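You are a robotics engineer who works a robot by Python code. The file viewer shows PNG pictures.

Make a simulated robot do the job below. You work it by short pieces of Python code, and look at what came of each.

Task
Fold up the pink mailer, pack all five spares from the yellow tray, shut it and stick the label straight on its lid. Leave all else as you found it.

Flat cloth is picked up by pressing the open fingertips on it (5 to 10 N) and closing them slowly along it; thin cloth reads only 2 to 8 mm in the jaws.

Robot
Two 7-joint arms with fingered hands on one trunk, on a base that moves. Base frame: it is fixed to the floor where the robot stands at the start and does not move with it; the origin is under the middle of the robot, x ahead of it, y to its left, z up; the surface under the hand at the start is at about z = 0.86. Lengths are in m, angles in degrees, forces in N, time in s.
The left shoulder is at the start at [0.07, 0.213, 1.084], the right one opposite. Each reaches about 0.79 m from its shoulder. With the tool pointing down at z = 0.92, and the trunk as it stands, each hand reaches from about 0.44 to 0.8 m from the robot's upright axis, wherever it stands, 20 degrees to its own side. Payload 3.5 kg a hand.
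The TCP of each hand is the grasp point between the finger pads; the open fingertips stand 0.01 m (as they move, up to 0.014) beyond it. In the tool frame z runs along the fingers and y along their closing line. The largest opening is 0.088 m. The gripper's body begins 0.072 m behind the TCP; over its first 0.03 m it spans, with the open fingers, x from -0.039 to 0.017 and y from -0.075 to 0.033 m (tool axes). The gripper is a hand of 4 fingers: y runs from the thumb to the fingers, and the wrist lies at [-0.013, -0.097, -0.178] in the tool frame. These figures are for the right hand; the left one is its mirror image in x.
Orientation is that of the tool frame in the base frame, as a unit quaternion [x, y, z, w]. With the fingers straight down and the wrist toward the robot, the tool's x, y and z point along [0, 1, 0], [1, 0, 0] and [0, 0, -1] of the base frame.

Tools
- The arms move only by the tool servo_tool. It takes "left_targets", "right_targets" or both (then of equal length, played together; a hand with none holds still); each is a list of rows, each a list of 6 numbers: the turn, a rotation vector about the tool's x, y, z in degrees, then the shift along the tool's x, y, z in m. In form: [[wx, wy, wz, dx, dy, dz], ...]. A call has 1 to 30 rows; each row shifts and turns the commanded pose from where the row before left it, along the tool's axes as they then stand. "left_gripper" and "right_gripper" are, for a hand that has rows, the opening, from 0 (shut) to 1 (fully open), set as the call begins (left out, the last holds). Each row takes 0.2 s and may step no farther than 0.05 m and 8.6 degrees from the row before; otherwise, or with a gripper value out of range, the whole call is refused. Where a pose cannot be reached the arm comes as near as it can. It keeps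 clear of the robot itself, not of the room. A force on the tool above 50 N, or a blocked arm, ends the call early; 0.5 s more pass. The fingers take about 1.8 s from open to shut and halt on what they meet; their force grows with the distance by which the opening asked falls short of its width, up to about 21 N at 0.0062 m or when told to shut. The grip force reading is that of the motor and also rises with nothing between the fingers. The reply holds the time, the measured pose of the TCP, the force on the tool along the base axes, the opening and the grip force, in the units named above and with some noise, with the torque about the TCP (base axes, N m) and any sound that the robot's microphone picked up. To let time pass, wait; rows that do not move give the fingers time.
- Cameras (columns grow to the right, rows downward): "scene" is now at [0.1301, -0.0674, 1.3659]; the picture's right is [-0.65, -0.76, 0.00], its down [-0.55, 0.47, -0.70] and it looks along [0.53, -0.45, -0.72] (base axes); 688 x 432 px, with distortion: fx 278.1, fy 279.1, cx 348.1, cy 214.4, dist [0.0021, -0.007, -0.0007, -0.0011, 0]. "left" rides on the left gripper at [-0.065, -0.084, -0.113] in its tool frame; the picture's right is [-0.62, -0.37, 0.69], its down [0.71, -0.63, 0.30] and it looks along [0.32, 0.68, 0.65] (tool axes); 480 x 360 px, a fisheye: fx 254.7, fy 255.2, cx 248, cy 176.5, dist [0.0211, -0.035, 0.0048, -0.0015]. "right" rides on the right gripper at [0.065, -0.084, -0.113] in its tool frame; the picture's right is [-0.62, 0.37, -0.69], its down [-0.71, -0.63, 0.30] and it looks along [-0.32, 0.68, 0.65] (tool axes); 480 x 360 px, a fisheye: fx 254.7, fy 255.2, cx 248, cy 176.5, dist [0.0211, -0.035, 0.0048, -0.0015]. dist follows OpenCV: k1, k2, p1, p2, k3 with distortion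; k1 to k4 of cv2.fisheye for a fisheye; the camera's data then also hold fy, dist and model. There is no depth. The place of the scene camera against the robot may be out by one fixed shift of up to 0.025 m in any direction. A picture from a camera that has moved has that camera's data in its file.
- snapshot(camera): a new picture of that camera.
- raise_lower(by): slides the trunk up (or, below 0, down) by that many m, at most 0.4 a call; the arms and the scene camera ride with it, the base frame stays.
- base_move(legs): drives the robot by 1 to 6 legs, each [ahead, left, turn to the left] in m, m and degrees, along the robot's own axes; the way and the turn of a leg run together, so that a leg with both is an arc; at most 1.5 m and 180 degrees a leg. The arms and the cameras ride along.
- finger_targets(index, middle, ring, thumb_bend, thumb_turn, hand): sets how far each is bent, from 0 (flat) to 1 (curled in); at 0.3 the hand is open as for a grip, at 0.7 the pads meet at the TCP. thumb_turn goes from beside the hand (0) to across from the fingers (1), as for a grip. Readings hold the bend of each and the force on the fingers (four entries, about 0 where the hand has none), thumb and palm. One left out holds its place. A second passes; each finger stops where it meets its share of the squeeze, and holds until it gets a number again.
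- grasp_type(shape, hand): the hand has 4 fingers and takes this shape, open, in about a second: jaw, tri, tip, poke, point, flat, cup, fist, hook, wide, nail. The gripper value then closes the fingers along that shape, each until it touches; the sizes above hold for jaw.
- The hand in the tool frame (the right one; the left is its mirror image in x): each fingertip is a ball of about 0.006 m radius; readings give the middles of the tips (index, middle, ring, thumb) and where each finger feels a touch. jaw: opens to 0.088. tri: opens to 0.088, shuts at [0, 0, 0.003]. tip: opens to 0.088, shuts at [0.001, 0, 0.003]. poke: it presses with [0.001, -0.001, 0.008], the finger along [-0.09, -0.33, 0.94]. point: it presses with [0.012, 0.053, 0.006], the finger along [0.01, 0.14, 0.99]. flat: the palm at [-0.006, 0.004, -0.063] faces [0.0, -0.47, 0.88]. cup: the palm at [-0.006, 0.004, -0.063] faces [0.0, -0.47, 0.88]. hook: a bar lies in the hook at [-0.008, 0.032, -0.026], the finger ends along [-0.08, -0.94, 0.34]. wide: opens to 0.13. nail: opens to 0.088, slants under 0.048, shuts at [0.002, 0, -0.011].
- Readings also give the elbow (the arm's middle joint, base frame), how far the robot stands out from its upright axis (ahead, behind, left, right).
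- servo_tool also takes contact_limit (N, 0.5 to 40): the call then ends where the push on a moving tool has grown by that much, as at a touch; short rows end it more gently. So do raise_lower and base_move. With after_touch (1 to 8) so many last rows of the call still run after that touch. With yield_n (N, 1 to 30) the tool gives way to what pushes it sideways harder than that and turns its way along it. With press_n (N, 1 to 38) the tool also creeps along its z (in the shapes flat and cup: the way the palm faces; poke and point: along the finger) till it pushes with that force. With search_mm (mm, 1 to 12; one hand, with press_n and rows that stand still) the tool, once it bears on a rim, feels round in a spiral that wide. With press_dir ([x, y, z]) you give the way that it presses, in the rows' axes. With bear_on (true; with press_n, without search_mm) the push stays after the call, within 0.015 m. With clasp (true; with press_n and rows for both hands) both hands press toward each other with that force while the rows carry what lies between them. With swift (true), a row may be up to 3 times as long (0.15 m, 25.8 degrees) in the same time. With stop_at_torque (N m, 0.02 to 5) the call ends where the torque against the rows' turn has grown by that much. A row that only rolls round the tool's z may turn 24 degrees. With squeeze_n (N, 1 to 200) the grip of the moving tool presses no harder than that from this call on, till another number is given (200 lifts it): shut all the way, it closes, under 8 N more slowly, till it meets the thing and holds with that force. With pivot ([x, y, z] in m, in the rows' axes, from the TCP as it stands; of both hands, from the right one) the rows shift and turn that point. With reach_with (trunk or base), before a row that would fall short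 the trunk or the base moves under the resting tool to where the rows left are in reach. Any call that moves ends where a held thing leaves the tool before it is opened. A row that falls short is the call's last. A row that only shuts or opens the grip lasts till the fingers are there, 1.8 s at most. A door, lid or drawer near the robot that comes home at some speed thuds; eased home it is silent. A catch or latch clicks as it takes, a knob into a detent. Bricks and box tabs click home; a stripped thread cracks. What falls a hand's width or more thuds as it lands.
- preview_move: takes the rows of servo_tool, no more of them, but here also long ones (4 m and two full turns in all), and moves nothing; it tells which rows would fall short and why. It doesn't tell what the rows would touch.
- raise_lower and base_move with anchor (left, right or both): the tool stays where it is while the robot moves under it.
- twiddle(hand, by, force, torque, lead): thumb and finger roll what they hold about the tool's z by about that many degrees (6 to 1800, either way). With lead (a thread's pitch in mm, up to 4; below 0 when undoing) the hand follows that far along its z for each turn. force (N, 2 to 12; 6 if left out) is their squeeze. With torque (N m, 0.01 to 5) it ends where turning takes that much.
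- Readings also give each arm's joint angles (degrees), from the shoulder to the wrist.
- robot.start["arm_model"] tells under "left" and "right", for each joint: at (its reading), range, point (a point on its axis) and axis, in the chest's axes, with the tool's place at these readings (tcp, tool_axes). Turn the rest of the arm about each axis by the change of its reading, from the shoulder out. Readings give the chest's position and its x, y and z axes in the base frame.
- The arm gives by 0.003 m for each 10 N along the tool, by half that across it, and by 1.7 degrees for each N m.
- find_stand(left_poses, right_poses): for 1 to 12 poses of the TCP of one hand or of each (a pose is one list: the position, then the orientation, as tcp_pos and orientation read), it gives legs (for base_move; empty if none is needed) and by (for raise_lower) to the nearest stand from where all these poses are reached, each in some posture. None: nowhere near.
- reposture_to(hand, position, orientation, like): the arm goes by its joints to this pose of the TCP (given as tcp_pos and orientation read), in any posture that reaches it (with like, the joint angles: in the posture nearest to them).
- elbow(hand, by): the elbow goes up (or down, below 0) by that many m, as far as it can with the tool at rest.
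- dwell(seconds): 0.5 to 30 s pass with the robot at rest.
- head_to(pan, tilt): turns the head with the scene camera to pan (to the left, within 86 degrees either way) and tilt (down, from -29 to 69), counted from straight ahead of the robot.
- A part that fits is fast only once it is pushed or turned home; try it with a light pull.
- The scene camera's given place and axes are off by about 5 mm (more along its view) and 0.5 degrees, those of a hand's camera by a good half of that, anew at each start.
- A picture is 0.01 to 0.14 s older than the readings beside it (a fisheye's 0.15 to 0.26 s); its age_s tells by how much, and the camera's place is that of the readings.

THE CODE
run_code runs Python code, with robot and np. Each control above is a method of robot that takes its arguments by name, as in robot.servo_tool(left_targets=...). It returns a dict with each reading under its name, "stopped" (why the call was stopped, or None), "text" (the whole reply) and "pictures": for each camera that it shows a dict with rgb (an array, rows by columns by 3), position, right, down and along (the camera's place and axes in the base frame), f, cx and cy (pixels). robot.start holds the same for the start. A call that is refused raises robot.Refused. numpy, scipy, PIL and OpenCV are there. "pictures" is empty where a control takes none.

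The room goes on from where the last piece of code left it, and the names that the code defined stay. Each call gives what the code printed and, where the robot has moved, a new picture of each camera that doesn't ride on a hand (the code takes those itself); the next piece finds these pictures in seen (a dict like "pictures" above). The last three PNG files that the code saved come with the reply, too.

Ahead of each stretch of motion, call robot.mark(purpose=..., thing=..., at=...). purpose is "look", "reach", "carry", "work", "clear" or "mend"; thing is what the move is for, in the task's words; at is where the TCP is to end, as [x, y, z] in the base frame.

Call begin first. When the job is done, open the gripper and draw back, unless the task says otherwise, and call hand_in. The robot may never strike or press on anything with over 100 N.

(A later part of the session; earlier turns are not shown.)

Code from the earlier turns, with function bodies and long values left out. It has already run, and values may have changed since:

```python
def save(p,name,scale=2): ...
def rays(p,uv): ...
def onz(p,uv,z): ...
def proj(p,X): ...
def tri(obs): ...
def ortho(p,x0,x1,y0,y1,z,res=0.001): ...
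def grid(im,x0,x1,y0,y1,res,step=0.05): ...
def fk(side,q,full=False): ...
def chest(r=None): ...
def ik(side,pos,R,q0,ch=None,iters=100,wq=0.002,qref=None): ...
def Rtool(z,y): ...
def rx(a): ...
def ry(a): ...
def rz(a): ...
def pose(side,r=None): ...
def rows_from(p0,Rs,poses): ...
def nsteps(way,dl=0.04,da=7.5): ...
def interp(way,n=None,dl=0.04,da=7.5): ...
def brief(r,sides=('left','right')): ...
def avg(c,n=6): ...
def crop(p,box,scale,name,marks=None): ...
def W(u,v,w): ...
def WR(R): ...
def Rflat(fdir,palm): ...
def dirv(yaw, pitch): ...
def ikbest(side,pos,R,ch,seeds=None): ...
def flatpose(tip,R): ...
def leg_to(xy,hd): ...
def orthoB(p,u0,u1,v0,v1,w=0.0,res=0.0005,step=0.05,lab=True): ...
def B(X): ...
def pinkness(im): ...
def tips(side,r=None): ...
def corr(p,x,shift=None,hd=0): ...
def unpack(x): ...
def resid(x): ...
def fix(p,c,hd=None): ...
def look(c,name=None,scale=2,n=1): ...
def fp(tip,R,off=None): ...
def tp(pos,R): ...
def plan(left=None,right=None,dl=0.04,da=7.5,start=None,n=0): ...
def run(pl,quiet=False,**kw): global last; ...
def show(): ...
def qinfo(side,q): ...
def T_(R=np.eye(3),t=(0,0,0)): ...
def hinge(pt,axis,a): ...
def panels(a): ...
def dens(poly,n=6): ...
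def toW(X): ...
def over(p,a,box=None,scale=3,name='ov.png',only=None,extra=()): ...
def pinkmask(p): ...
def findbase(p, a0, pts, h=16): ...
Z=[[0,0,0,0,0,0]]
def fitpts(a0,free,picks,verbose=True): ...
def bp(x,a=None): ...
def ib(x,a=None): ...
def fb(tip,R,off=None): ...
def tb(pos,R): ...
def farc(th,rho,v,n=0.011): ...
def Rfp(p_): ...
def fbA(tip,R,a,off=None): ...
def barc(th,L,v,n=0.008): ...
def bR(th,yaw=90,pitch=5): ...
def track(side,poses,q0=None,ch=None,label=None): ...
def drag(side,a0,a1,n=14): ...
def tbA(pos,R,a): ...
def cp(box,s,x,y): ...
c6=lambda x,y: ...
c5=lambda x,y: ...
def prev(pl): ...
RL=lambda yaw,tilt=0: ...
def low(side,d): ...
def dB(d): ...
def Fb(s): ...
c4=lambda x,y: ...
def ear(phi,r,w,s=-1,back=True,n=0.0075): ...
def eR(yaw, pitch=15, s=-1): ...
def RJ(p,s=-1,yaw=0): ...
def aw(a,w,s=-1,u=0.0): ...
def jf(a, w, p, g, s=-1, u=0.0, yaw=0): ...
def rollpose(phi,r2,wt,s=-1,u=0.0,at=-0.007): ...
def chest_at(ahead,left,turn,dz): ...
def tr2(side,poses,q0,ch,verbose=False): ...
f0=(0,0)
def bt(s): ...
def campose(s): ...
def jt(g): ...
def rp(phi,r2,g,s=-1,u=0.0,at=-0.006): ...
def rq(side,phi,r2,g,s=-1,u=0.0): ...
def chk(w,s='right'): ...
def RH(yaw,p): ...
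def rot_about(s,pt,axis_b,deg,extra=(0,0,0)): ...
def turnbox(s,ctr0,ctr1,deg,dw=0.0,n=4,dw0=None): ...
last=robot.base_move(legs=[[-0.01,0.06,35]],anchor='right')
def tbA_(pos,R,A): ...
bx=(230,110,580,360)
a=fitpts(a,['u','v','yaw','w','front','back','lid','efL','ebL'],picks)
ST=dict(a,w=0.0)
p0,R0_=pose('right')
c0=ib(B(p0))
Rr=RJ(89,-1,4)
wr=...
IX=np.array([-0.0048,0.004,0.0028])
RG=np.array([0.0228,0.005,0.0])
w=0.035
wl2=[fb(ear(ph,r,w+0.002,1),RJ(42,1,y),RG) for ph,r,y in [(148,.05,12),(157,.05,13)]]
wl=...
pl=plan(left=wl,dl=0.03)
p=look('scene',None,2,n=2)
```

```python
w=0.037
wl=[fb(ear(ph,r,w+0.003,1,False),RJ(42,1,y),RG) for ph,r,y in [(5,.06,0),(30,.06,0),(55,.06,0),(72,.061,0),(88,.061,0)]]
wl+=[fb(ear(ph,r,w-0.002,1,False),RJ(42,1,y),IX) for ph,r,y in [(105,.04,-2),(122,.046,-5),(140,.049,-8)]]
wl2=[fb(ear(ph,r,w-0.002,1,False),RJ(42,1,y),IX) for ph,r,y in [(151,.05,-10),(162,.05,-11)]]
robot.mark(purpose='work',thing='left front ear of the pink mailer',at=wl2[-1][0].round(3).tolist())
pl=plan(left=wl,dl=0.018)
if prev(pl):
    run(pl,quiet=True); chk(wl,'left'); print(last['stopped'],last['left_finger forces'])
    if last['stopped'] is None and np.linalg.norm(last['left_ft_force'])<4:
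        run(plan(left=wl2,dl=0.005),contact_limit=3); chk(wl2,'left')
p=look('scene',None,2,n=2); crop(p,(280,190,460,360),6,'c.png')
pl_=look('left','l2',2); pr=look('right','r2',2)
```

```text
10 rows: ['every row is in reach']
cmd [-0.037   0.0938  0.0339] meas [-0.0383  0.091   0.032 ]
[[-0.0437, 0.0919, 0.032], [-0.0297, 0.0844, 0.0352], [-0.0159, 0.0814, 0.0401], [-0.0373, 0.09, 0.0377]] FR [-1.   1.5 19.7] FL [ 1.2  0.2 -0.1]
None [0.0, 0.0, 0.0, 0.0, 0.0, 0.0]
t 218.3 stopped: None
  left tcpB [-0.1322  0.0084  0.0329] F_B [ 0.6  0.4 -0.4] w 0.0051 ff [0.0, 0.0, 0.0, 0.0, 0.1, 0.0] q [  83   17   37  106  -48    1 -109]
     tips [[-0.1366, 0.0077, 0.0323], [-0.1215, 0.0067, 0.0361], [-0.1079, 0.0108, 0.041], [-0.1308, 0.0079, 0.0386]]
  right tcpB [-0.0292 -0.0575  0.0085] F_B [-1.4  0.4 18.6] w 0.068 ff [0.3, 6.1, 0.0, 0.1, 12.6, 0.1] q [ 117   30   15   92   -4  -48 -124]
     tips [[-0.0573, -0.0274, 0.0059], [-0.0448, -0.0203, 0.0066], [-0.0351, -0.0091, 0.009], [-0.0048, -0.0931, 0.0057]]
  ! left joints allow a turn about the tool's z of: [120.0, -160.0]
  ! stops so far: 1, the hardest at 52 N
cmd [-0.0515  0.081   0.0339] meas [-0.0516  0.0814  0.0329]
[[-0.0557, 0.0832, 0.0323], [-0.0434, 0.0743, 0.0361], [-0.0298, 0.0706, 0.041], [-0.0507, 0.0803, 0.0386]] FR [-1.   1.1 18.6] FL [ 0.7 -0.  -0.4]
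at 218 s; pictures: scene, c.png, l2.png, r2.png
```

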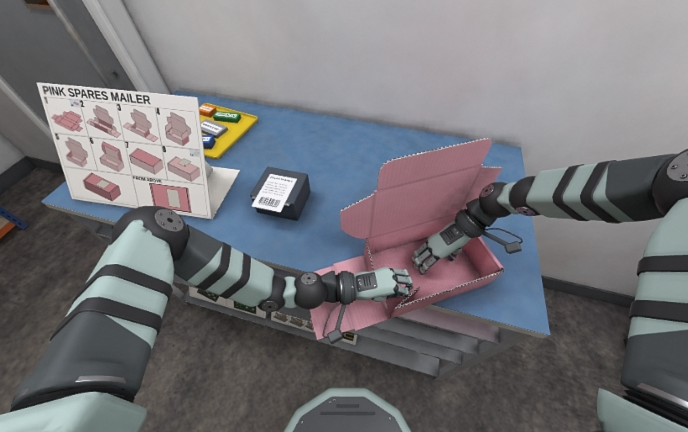

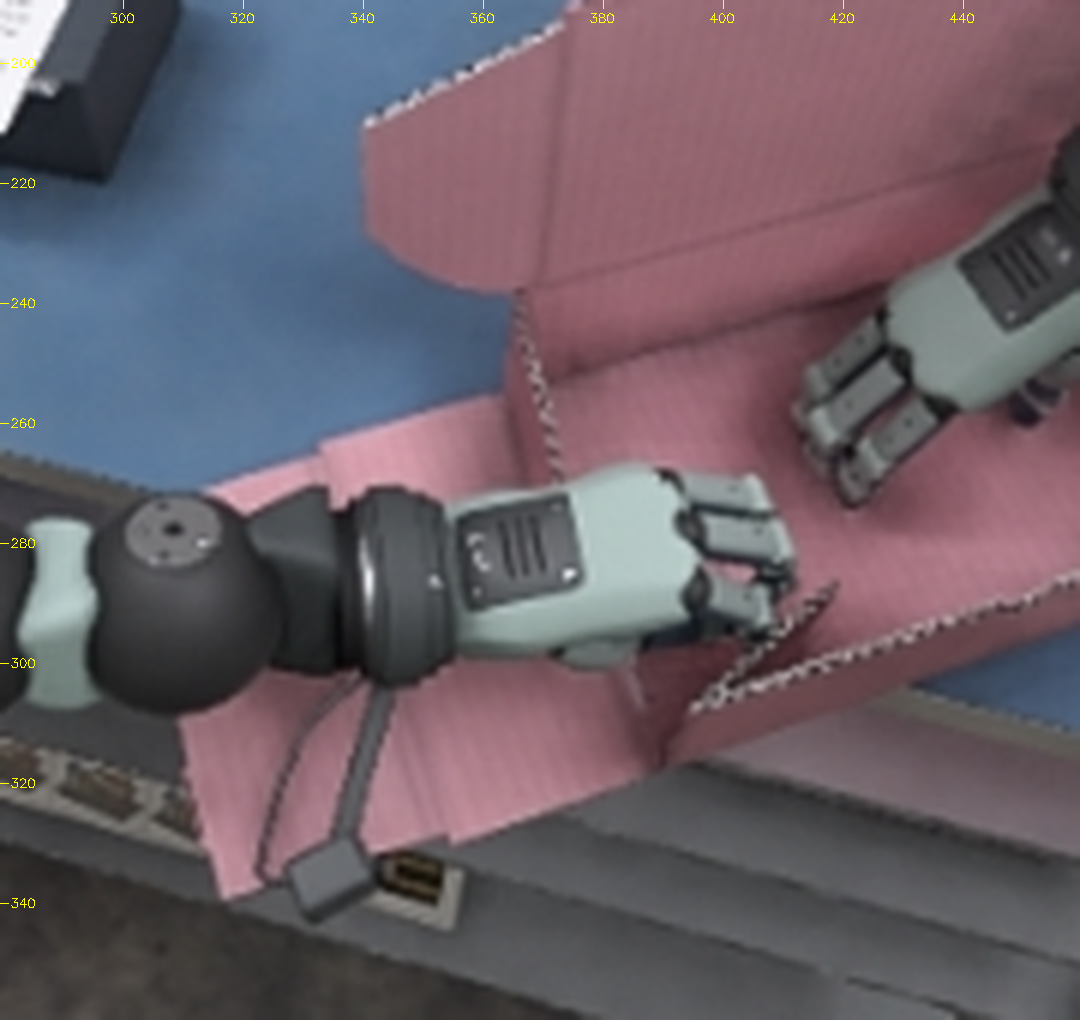

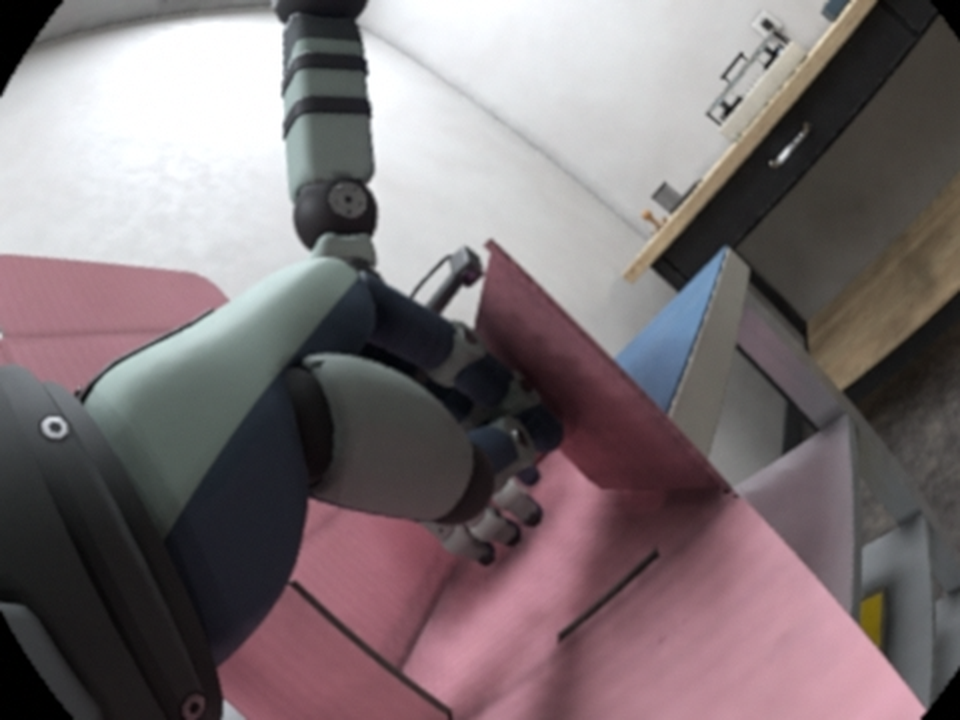

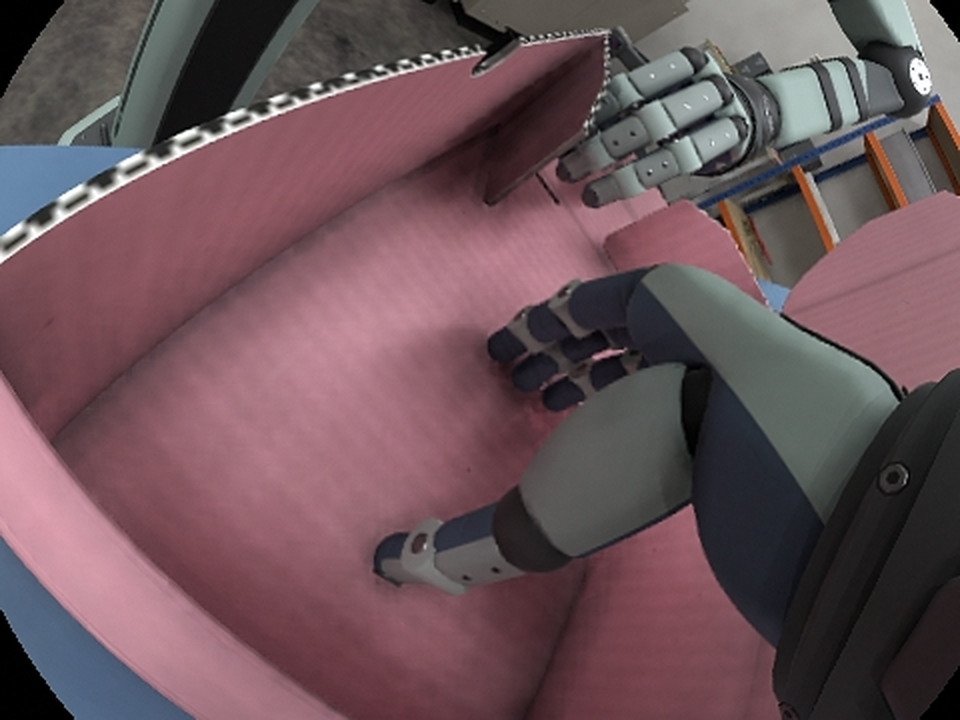

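```python
bx=(280,190,460,360)
a=dict(ST,efL=153,ebL=86)
picks=[(p,'inL',1,cp(bx,6,223,899)),(p,'sideL',2,cp(bx,6,321,442)),(p,'sideL',1,cp(bx,6,451,846)),(p,'sideL',0,cp(bx,6,662,767)),(p,'wingL',5,cp(bx,6,364,123)),(p,'front',2,cp(bx,6,692,711)),(p,'efL',2,cp(bx,6,837,581)),(p,'back',2,cp(bx,6,520,290)),
 (pr,'efL',1,cp(f0,2,488,204)),(pr,'front',2,cp(f0,2,608,31)),(pr,'ebL',1,cp(f0,2,603,241)),(pr,'ebL',2,cp(f0,2,689,200)),(pl_,'sideL',0,cp(f0,2,737,496)),(pl_,'efL',1,cp(f0,2,600,489)),(pl_,'ebL',2,cp(f0,2,291,583)),(pl_,'ebL',1,cp(f0,2,450,718))]
a=fitpts(a,['u','v','yaw','front','back','lid','efL','ebL'],picks)
over(p,a,bx,6,'ov.png'); over(pr,a,None,2,'ov2.png',only=['front','efL','ebL','base','sideL'])
```

```text
{'u': -0.0482, 'v': -0.0359, 'yaw': 31.4109, 'front': 86.7504, 'efL': 153.438, 'efR': 90, 'back': 87.985, 'ebL': 83.1847, 'lid': 2.7395, 'ebR': 90, 'wingR': -0.9216, 'sideR': 90, 'inR': 180, 'w': 0.0} res [-0.7, 0.2, 0.9, 0.9, -0.4, -0.0, -1.1, 2.0, 0.1, -0.0, 0.3, 0.4, -0.7, -0.2, 0.3, 0.4, -3.1, 2.2, -0.1, -0.4, -1.5, -0.7, -0.7, -0.4, -2.4, 1.5, -0.2, -0.2, -5.2, -1.0, 0.8, 0.0]
at 218 s; pictures: ov.png, ov2.png
```

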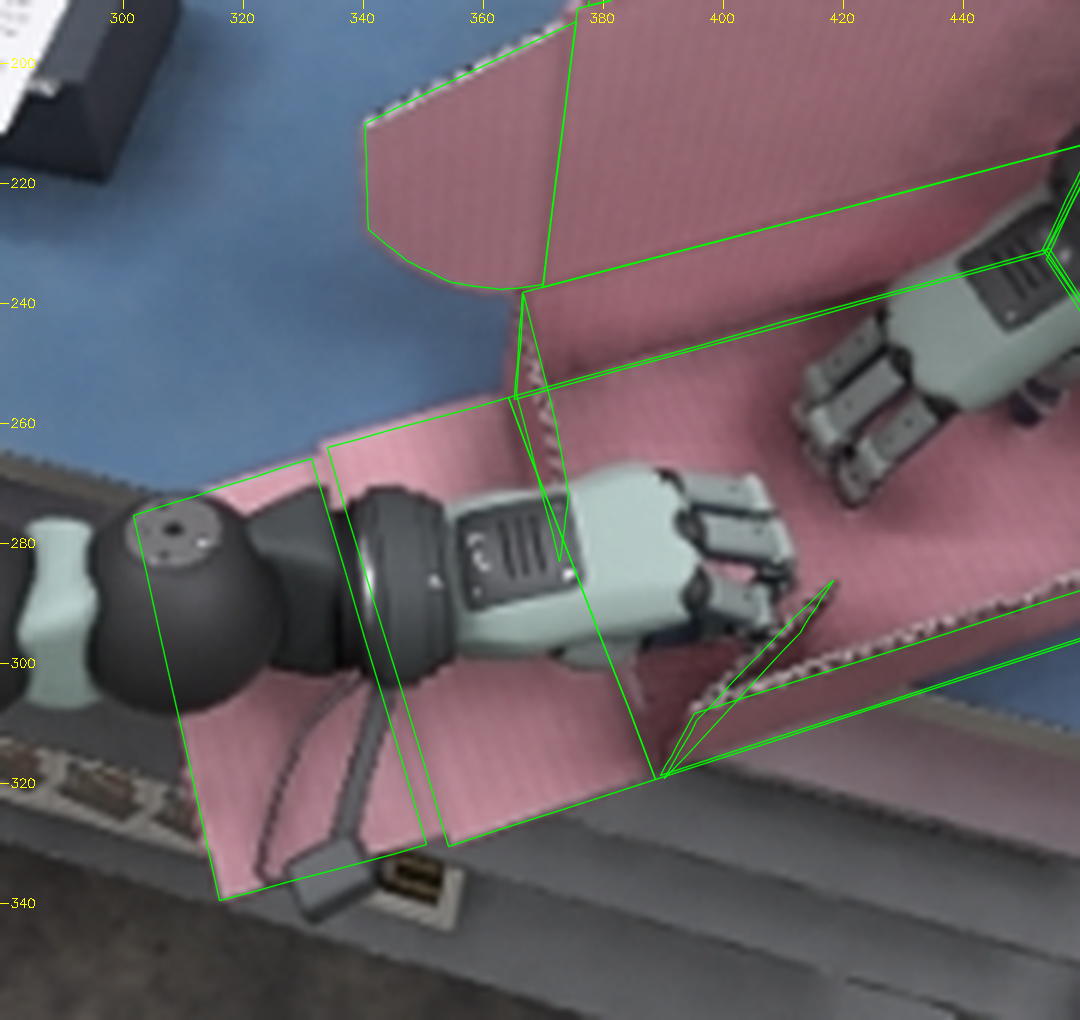

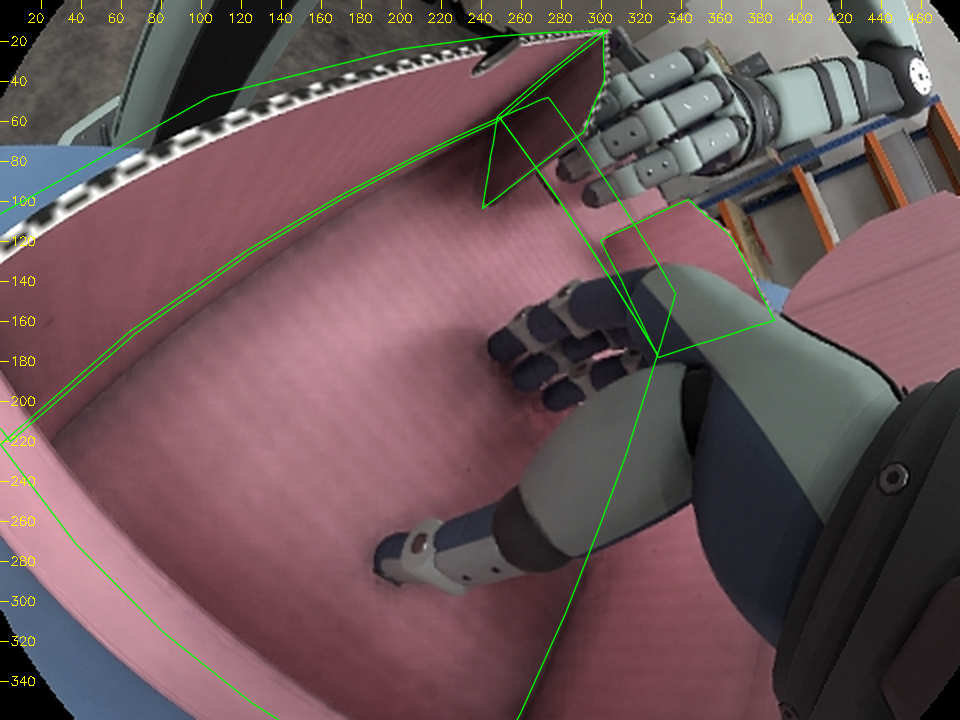

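```python
ST=dict(a,u=-0.0465,v=-0.0349,yaw=32.3)
p0,R0_=pose('left'); g=0.58; S=1
w1=[(p0+dB([-0.0055,-0.002,0]),R0_)]
w1b=[tb([-0.042,0.125,0.037],RJ(42,1,-6)),tb([-0.022,0.20,0.052],RJ(40,1,-2))]
pl=plan(left=w1,n=2); pl['left_targets']+=Z+plan(left=w1b,start={'left':w1[0]},dl=0.03)['left_targets']
wa=[jf(-0.165,0.055,35,g,S),jf(-0.182,0.005,35,g,S),jf(-0.172,-0.028,33,g,S),jf(-0.138,-0.022,30,g,S),jf(-0.11,0.024,28,g,S)]
wb=[jf(-0.07,0.05,24,g,S),jf(-0.035,0.07,20,g,S),jf(-0.013,0.083,18,g,S),jf(0.0,0.097,19,g,S),jf(0.014,0.107,24,g,S)]
print(robot.preview_move(left_targets=rows_from(*pose('left'),w1b+wa+wb+[jf(0.045,0.088,55,g,S),jf(0.05,0.06,68,g,S),jf(0.014,0.03,90,0.1,S)]))['text'][:200])
robot.mark(purpose='work',thing='left front ear of the pink mailer',at=w1[-1][0].round(3).tolist())
if prev(pl):
    run(pl,quiet=True)
    robot.mark(purpose='reach',thing='left side wall of the pink mailer',at=wa[-1][0].round(3).tolist())
    pl=plan(left=wa,start={'left':w1b[-1]},dl=0.035)
    if prev(pl): run(pl,left_gripper=0.39); chk(wa,'left'); print(last['left_fingertips'])
p=look('scene',None,2,n=2); crop(p,(260,190,460,380),5,'c.png')
pl_=look('left','l2',2); pr=look('right','r2',2)
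```

```text
every row is in reach
left fingertips at the last pose, as now bent (base frame): [[0.397, -0.425, 0.897], [0.412, -0.427, 0.895], [0.428, -0.426, 0.897], [0.404, -0.429, 0.9]]
8 rows: ['every row is in reach']
9 rows: ['every row is in reach']
t 222.8 stopped: None
  left tcpB [-0.1895  0.1713 -0.0034] F_B [-1.3  0.1 -0.7] w 0.05 ff [0.1, 1.0, 0.0, 0.0, 0.0, 0.0] q [  62   46   38  102  -65  -28 -120]
     tips [[-0.1849, 0.1541, 0.0227], [-0.1722, 0.1613, 0.0222], [-0.1623, 0.1716, 0.0243], [-0.1958, 0.1818, -0.0327]]
  right tcpB [-0.0295 -0.0569  0.0084] F_B [-0.9 -1.7 20.6] w 0.0681 ff [1.8, 7.0, 0.0, 0.1, 12.2, 0.0] q [ 117   30   15   92   -4  -48 -124]
     tips [[-0.0566, -0.027, 0.0048], [-0.0451, -0.0197, 0.0065], [-0.0353, -0.0085, 0.0089], [-0.005, -0.0925, 0.0056]]
  ! left joints allow a turn about the tool's z of: [80.0, -120.0]
  ! stops so far: 1, the hardest at 52 N
cmd [-0.009   0.252  -0.0027] meas [-0.0107  0.2507 -0.0034]
[[-0.016, 0.2337, 0.0227], [-0.0014, 0.233, 0.0222], [0.0125, 0.2364, 0.0243], [-0.0104, 0.2629, -0.0327]] FR [-1.7 -0.9 20.6] FL [-1.   0.8 -0.7]
[[-0.0053, 0.031, 0.0029], [0.0093, 0.0309, 0.0037], [0.0232, 0.0311, -0.0003], [0.0002, -0.0316, 0.0029]]
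at 223 s; pictures: scene, c.png, l2.png, r2.png
```

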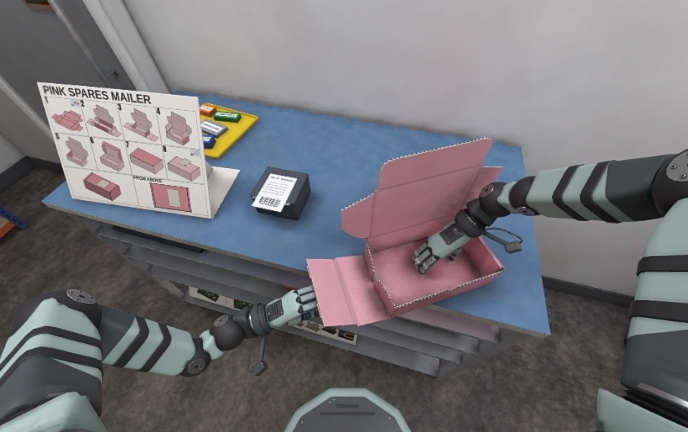

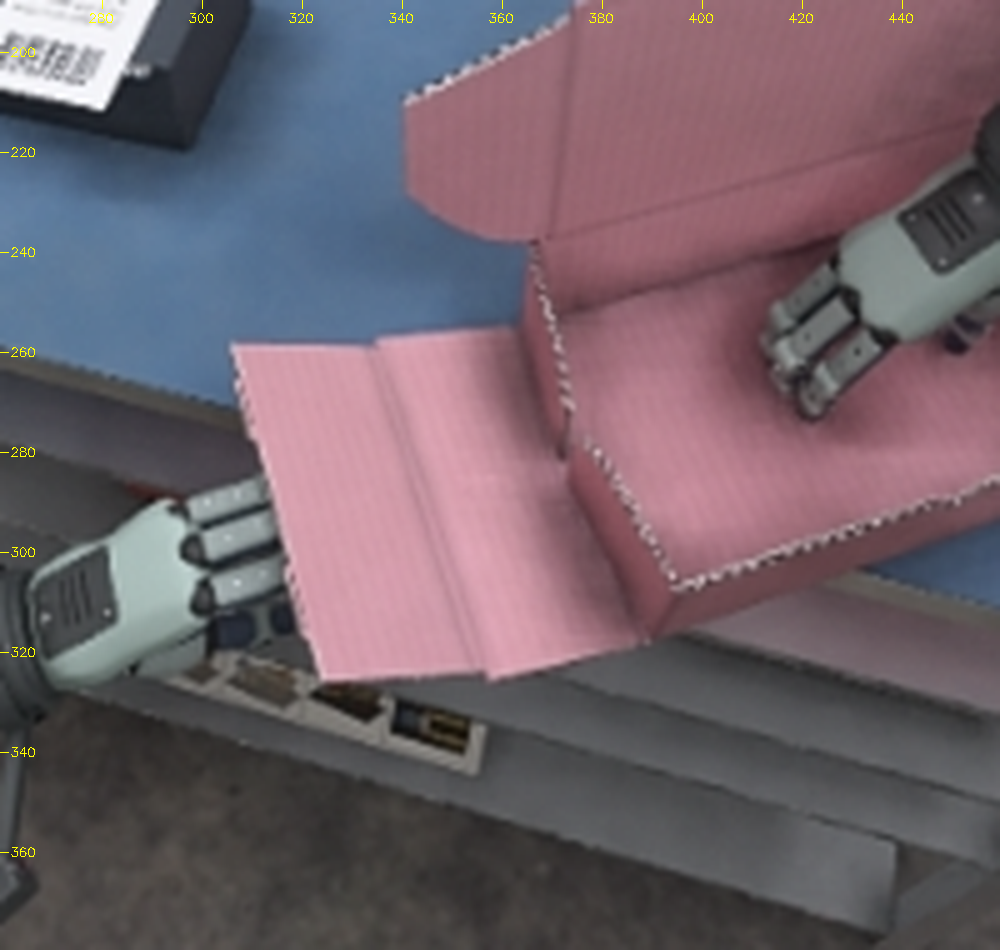

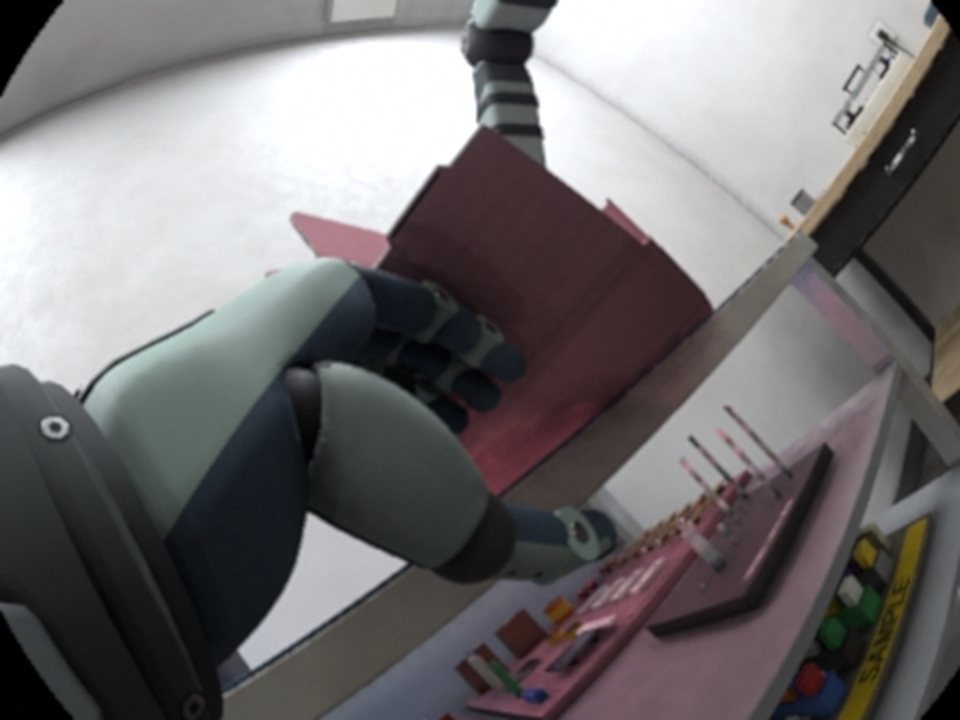

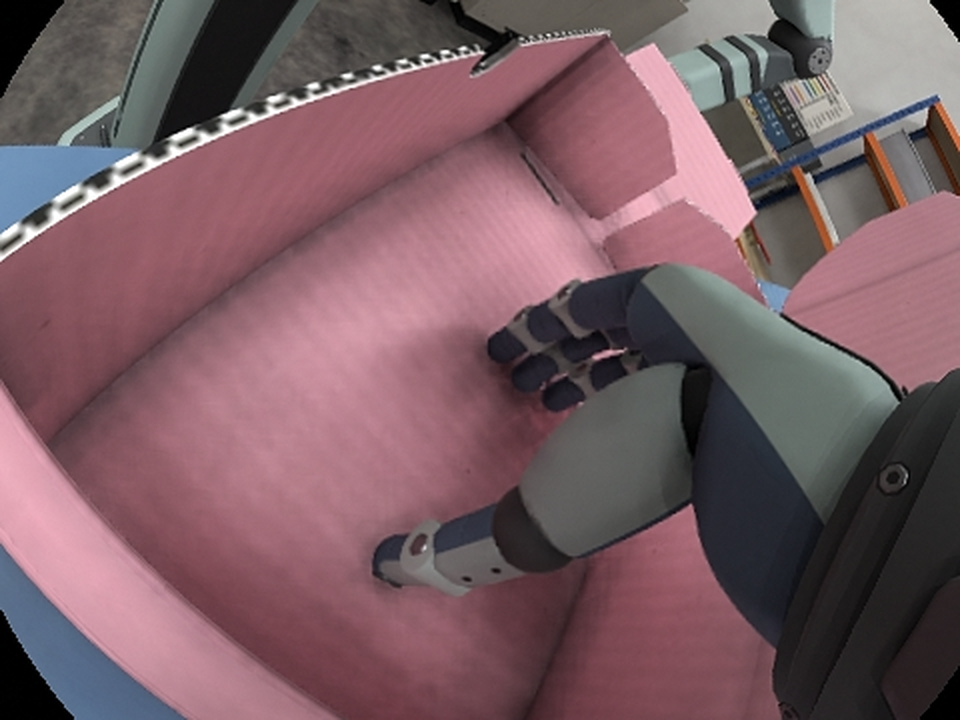

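```python
wb=[jf(-0.07,0.05,24,g,S),jf(-0.035,0.07,20,g,S),jf(-0.014,0.083,18,g,S),jf(-0.002,0.096,19,g,S),jf(0.011,0.106,24,g,S)]
robot.mark(purpose='work',thing='left side wall of the pink mailer',at=wb[-1][0].round(3).tolist())
pl=plan(left=wb,dl=0.016)
if prev(pl): run(pl); chk(wb,'left')
p=look('scene',None,2,n=2); crop(p,(280,180,460,360),6,'c.png')
pl_=look('left','l2',2); pr=look('right','r2',2)
```

```text
10 rows: ['every row is in reach']
t 225.3 stopped: None
  left tcpB [-0.1241  0.0738  0.0798] F_B [-1.6  4.2  1.3] w 0.0504 ff [0.0, 4.4, 0.0, 0.0, 0.1, 0.0] q [  69   33   46  108  -60  -10 -120]
     tips [[-0.1192, 0.0569, 0.1072], [-0.1086, 0.0673, 0.1053], [-0.098, 0.0762, 0.1084], [-0.1294, 0.0823, 0.0497]]
  right tcpB [-0.0298 -0.0559  0.0079] F_B [-0.3 -1.8 21. ] w 0.0683 ff [2.3, 7.0, 0.0, 0.1, 10.9, 0.0] q [ 117   30   15   92   -4  -49 -124]
     tips [[-0.0569, -0.026, 0.0044], [-0.0454, -0.0187, 0.0061], [-0.0356, -0.0075, 0.0085], [-0.0054, -0.0915, 0.005]]
  ! left joints allow a turn about the tool's z of: [110.0, -110.0]
  ! stops so far: 1, the hardest at 52 N
cmd [-0.009   0.1291  0.0782] meas [-0.0075  0.1334  0.0798]
[[-0.0124, 0.1165, 0.1072], [0.0021, 0.1195, 0.1053], [0.0159, 0.1215, 0.1084], [-0.0075, 0.1433, 0.0497]] FR [-1.2 -1.4 21. ] FL [0.9 4.5 1.3]
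at 225 s; pictures: scene, c.png, l2.png, r2.png
```

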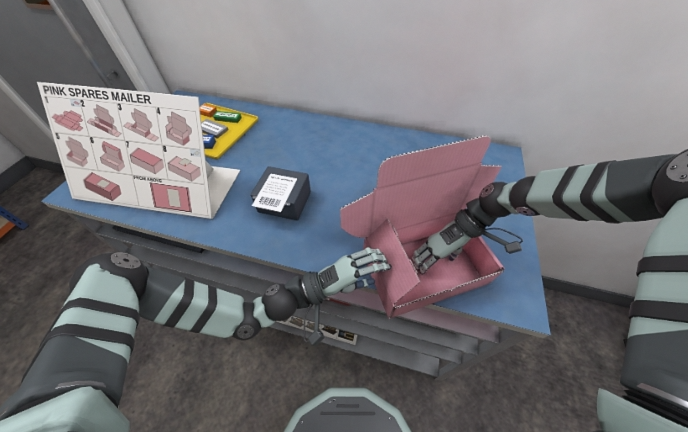

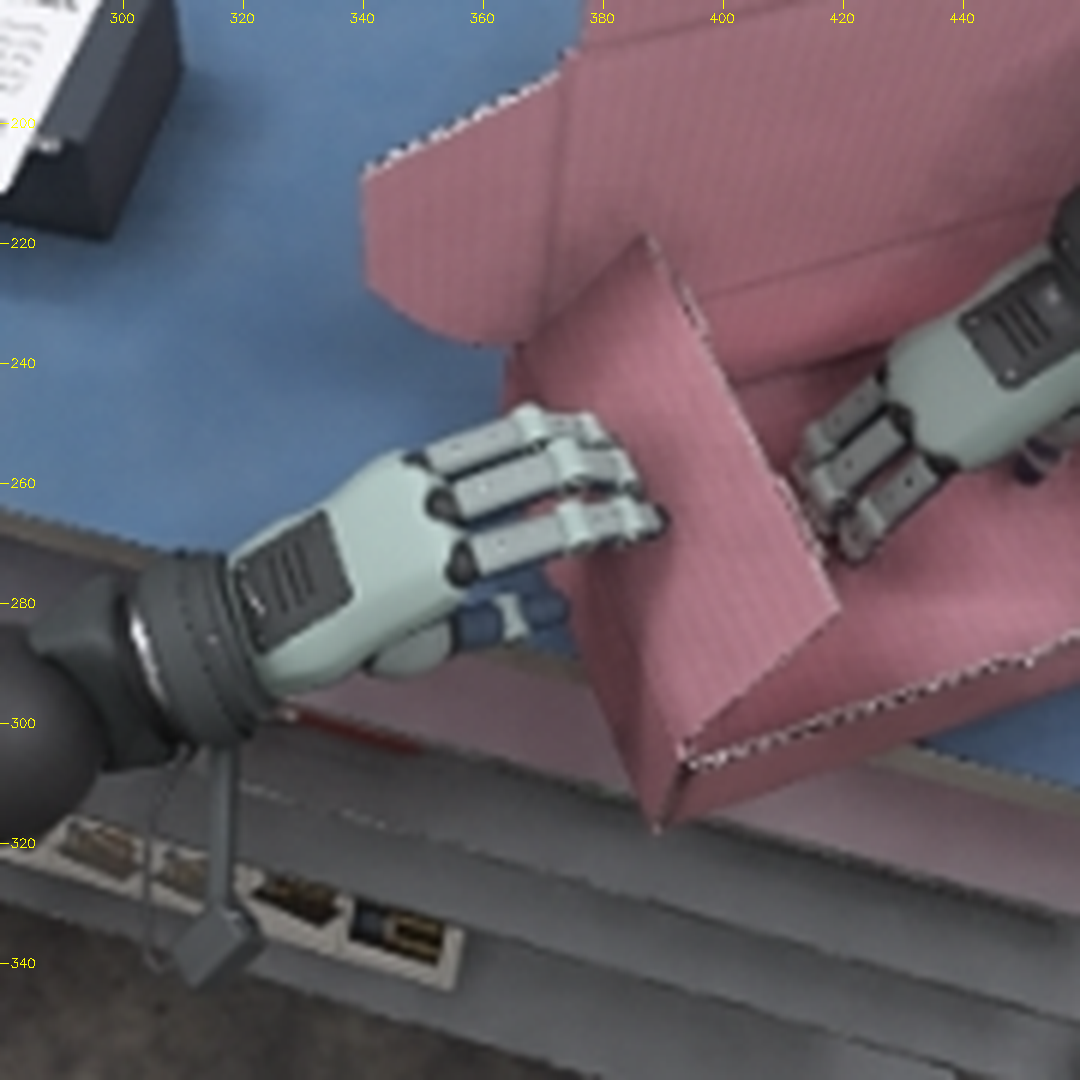

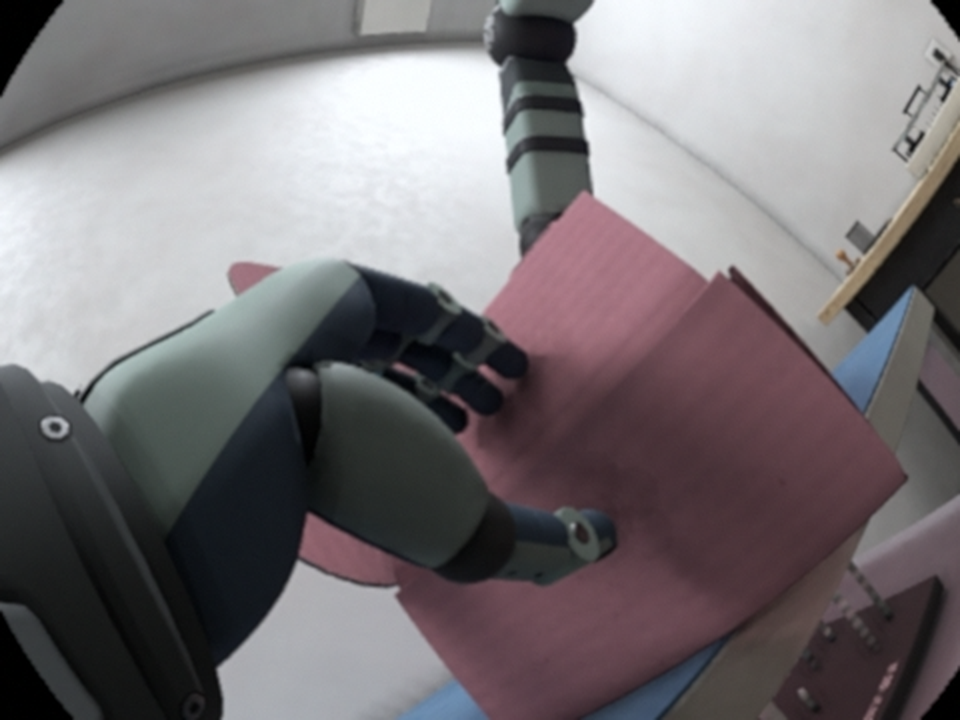

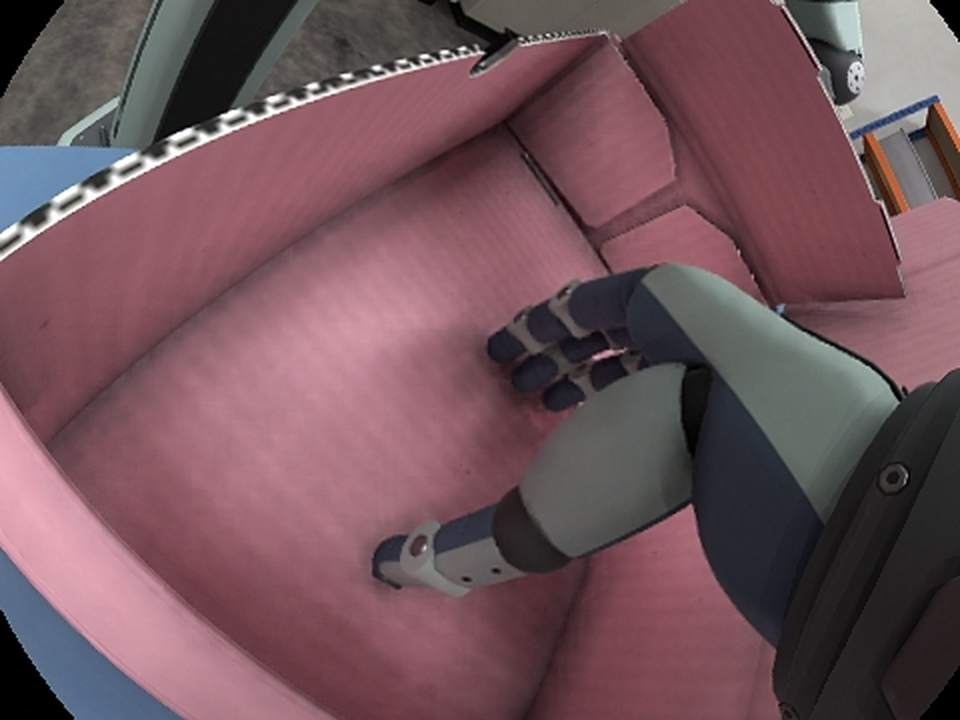

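```python
bx=(280,180,460,360)
a=dict(ST,efL=90,ebL=90,sideL=89,inL=30)
picks=[(p,'inL',1,cp(bx,6,841,609)),(p,'inL',2,cp(bx,6,645,232)),(p,'sideL',0,cp(bx,6,657,834)),(p,'wingL',5,cp(bx,6,364,176)),(p,'front',2,cp(bx,6,692,768)),
 (pr,'inL',2,cp(f0,2,905,295)),(pr,'front',2,cp(f0,2,610,32)),(pr,'ebL',2,cp(f0,2,688,205)),(pr,'efL',2,cp(f0,2,676,177)),
 (pl_,'sideL',0,cp(f0,2,907,478)),(pl_,'sideL',1,cp(f0,2,722,272)),(pl_,'inL',1,cp(f0,2,585,190)),(pl_,'sideL',2,cp(f0,2,396,596))]
a=fitpts(a,['u','v','yaw','front','back','lid','efL','ebL','sideL','inL'],picks)
over(pl_,a,None,2,'ov.png',only=['sideL','inL','front']); print(ib(B(tips('left')),a).round(4))
```

```text
{'u': -0.0461, 'v': -0.034, 'yaw': 32.1746, 'front': 86.9325, 'efL': 84.8609, 'efR': 90, 'back': 87.6757, 'ebL': 88.3052, 'lid': 2.5628, 'ebR': 90, 'wingR': -0.9216, 'sideR': 90, 'inR': 180, 'w': 0.0, 'sideL': 86.9708, 'inL': 36.5241} res [-1.9, 1.2, -1.4, 0.2, 0.5, -0.2, -0.4, 0.1, 0.7, -0.3, 0.7, -0.2, -0.6, 0.4, -0.0, -0.0, -0.1, -0.0, 1.3, 0.7, -0.2, 0.9, 1.9, 0.2, 0.5, 0.1]
[[-0.0135  0.1159  0.1072]
 [ 0.001   0.119   0.1053]
 [ 0.0148  0.1209  0.1084]
 [-0.0086  0.1428  0.0497]]
at 225 s; pictures: ov.png
```

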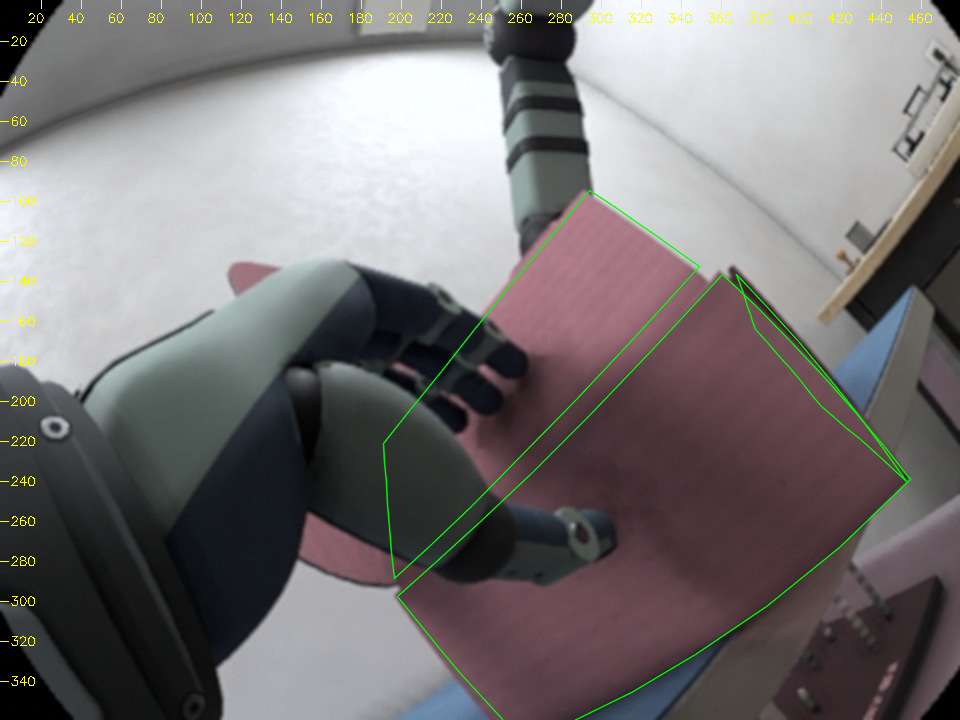

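```python
ST=dict(a)
we=[rq(87,60,0.032,g,S),rq(87,80,0.039,g,S),rq(87,100,0.046,g,S),rq(87,114,0.049,g,S),rq(88,125,0.053,g,S)]
robot.mark(purpose='work',thing='left inner wall of the pink mailer',at=we[-1][0].round(3).tolist())
pl=plan(left=we,dl=0.007,da=5)
if prev(pl): run(pl,contact_limit=8); chk(we,'left')
p=look('scene',None,2,n=2); crop(p,(280,180,460,360),6,'c.png')
pl_=look('left','l2',2); pr=look('right','r2',2)
```

```text
(87, 60, 0.032, 0.58) F [0.0223 0.1054] T [-0.0097  0.0511] pitch 30.5
(87, 80, 0.039, 0.58) F [0.0368 0.097 ] T [-0.0099  0.0547] pitch 47.8
(87, 100, 0.046, 0.58) F [0.0478 0.0819] T [-0.01    0.0568] pitch 66.5
(87, 114, 0.049, 0.58) F [0.0501 0.0689] T [-0.0096  0.0486] pitch 71.2
(88, 125, 0.053, 0.58) F [0.0519 0.0563] T [-0.0083  0.0376] pitch 72.7
13 rows: ['every row is in reach']
t 228.7 stopped: None
  left tcpB [-0.1079  0.0456  0.0517] F_B [-2.5  4.3  5.5] w 0.0516 ff [1.0, 0.0, 1.9, 0.0, 4.2, 0.0] q [106  18  48 118  -2  18 -79]
     tips [[-0.0969, 0.0176, 0.0569], [-0.0844, 0.0244, 0.0576], [-0.0752, 0.036, 0.059], [-0.1242, 0.0721, 0.0384]]
  right tcpB [-0.0297 -0.056   0.0078] F_B [-1.  -0.7 20.3] w 0.0683 ff [1.6, 6.6, 0.1, 0.0, 11.8, 0.1] q [ 117   30   15   92   -4  -49 -124]
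     tips [[-0.0568, -0.0261, 0.0043], [-0.0453, -0.0189, 0.006], [-0.0355, -0.0077, 0.0084], [-0.005, -0.0911, 0.0053]]
  ! left joints allow a turn about the tool's z of: [120.0, -40.0]
  ! stops so far: 1, the hardest at 52 N
cmd [-0.009   0.104   0.0493] meas [-0.01    0.1003  0.0517]
[[-0.0155, 0.0707, 0.0569], [-0.0013, 0.0698, 0.0576], [0.0126, 0.0747, 0.059], [-0.0096, 0.1314, 0.0384]] FR [-1.2 -0.1 20.3] FL [0.2 5.  5.5]
at 229 s; pictures: scene, c.png, l2.png, r2.png
```

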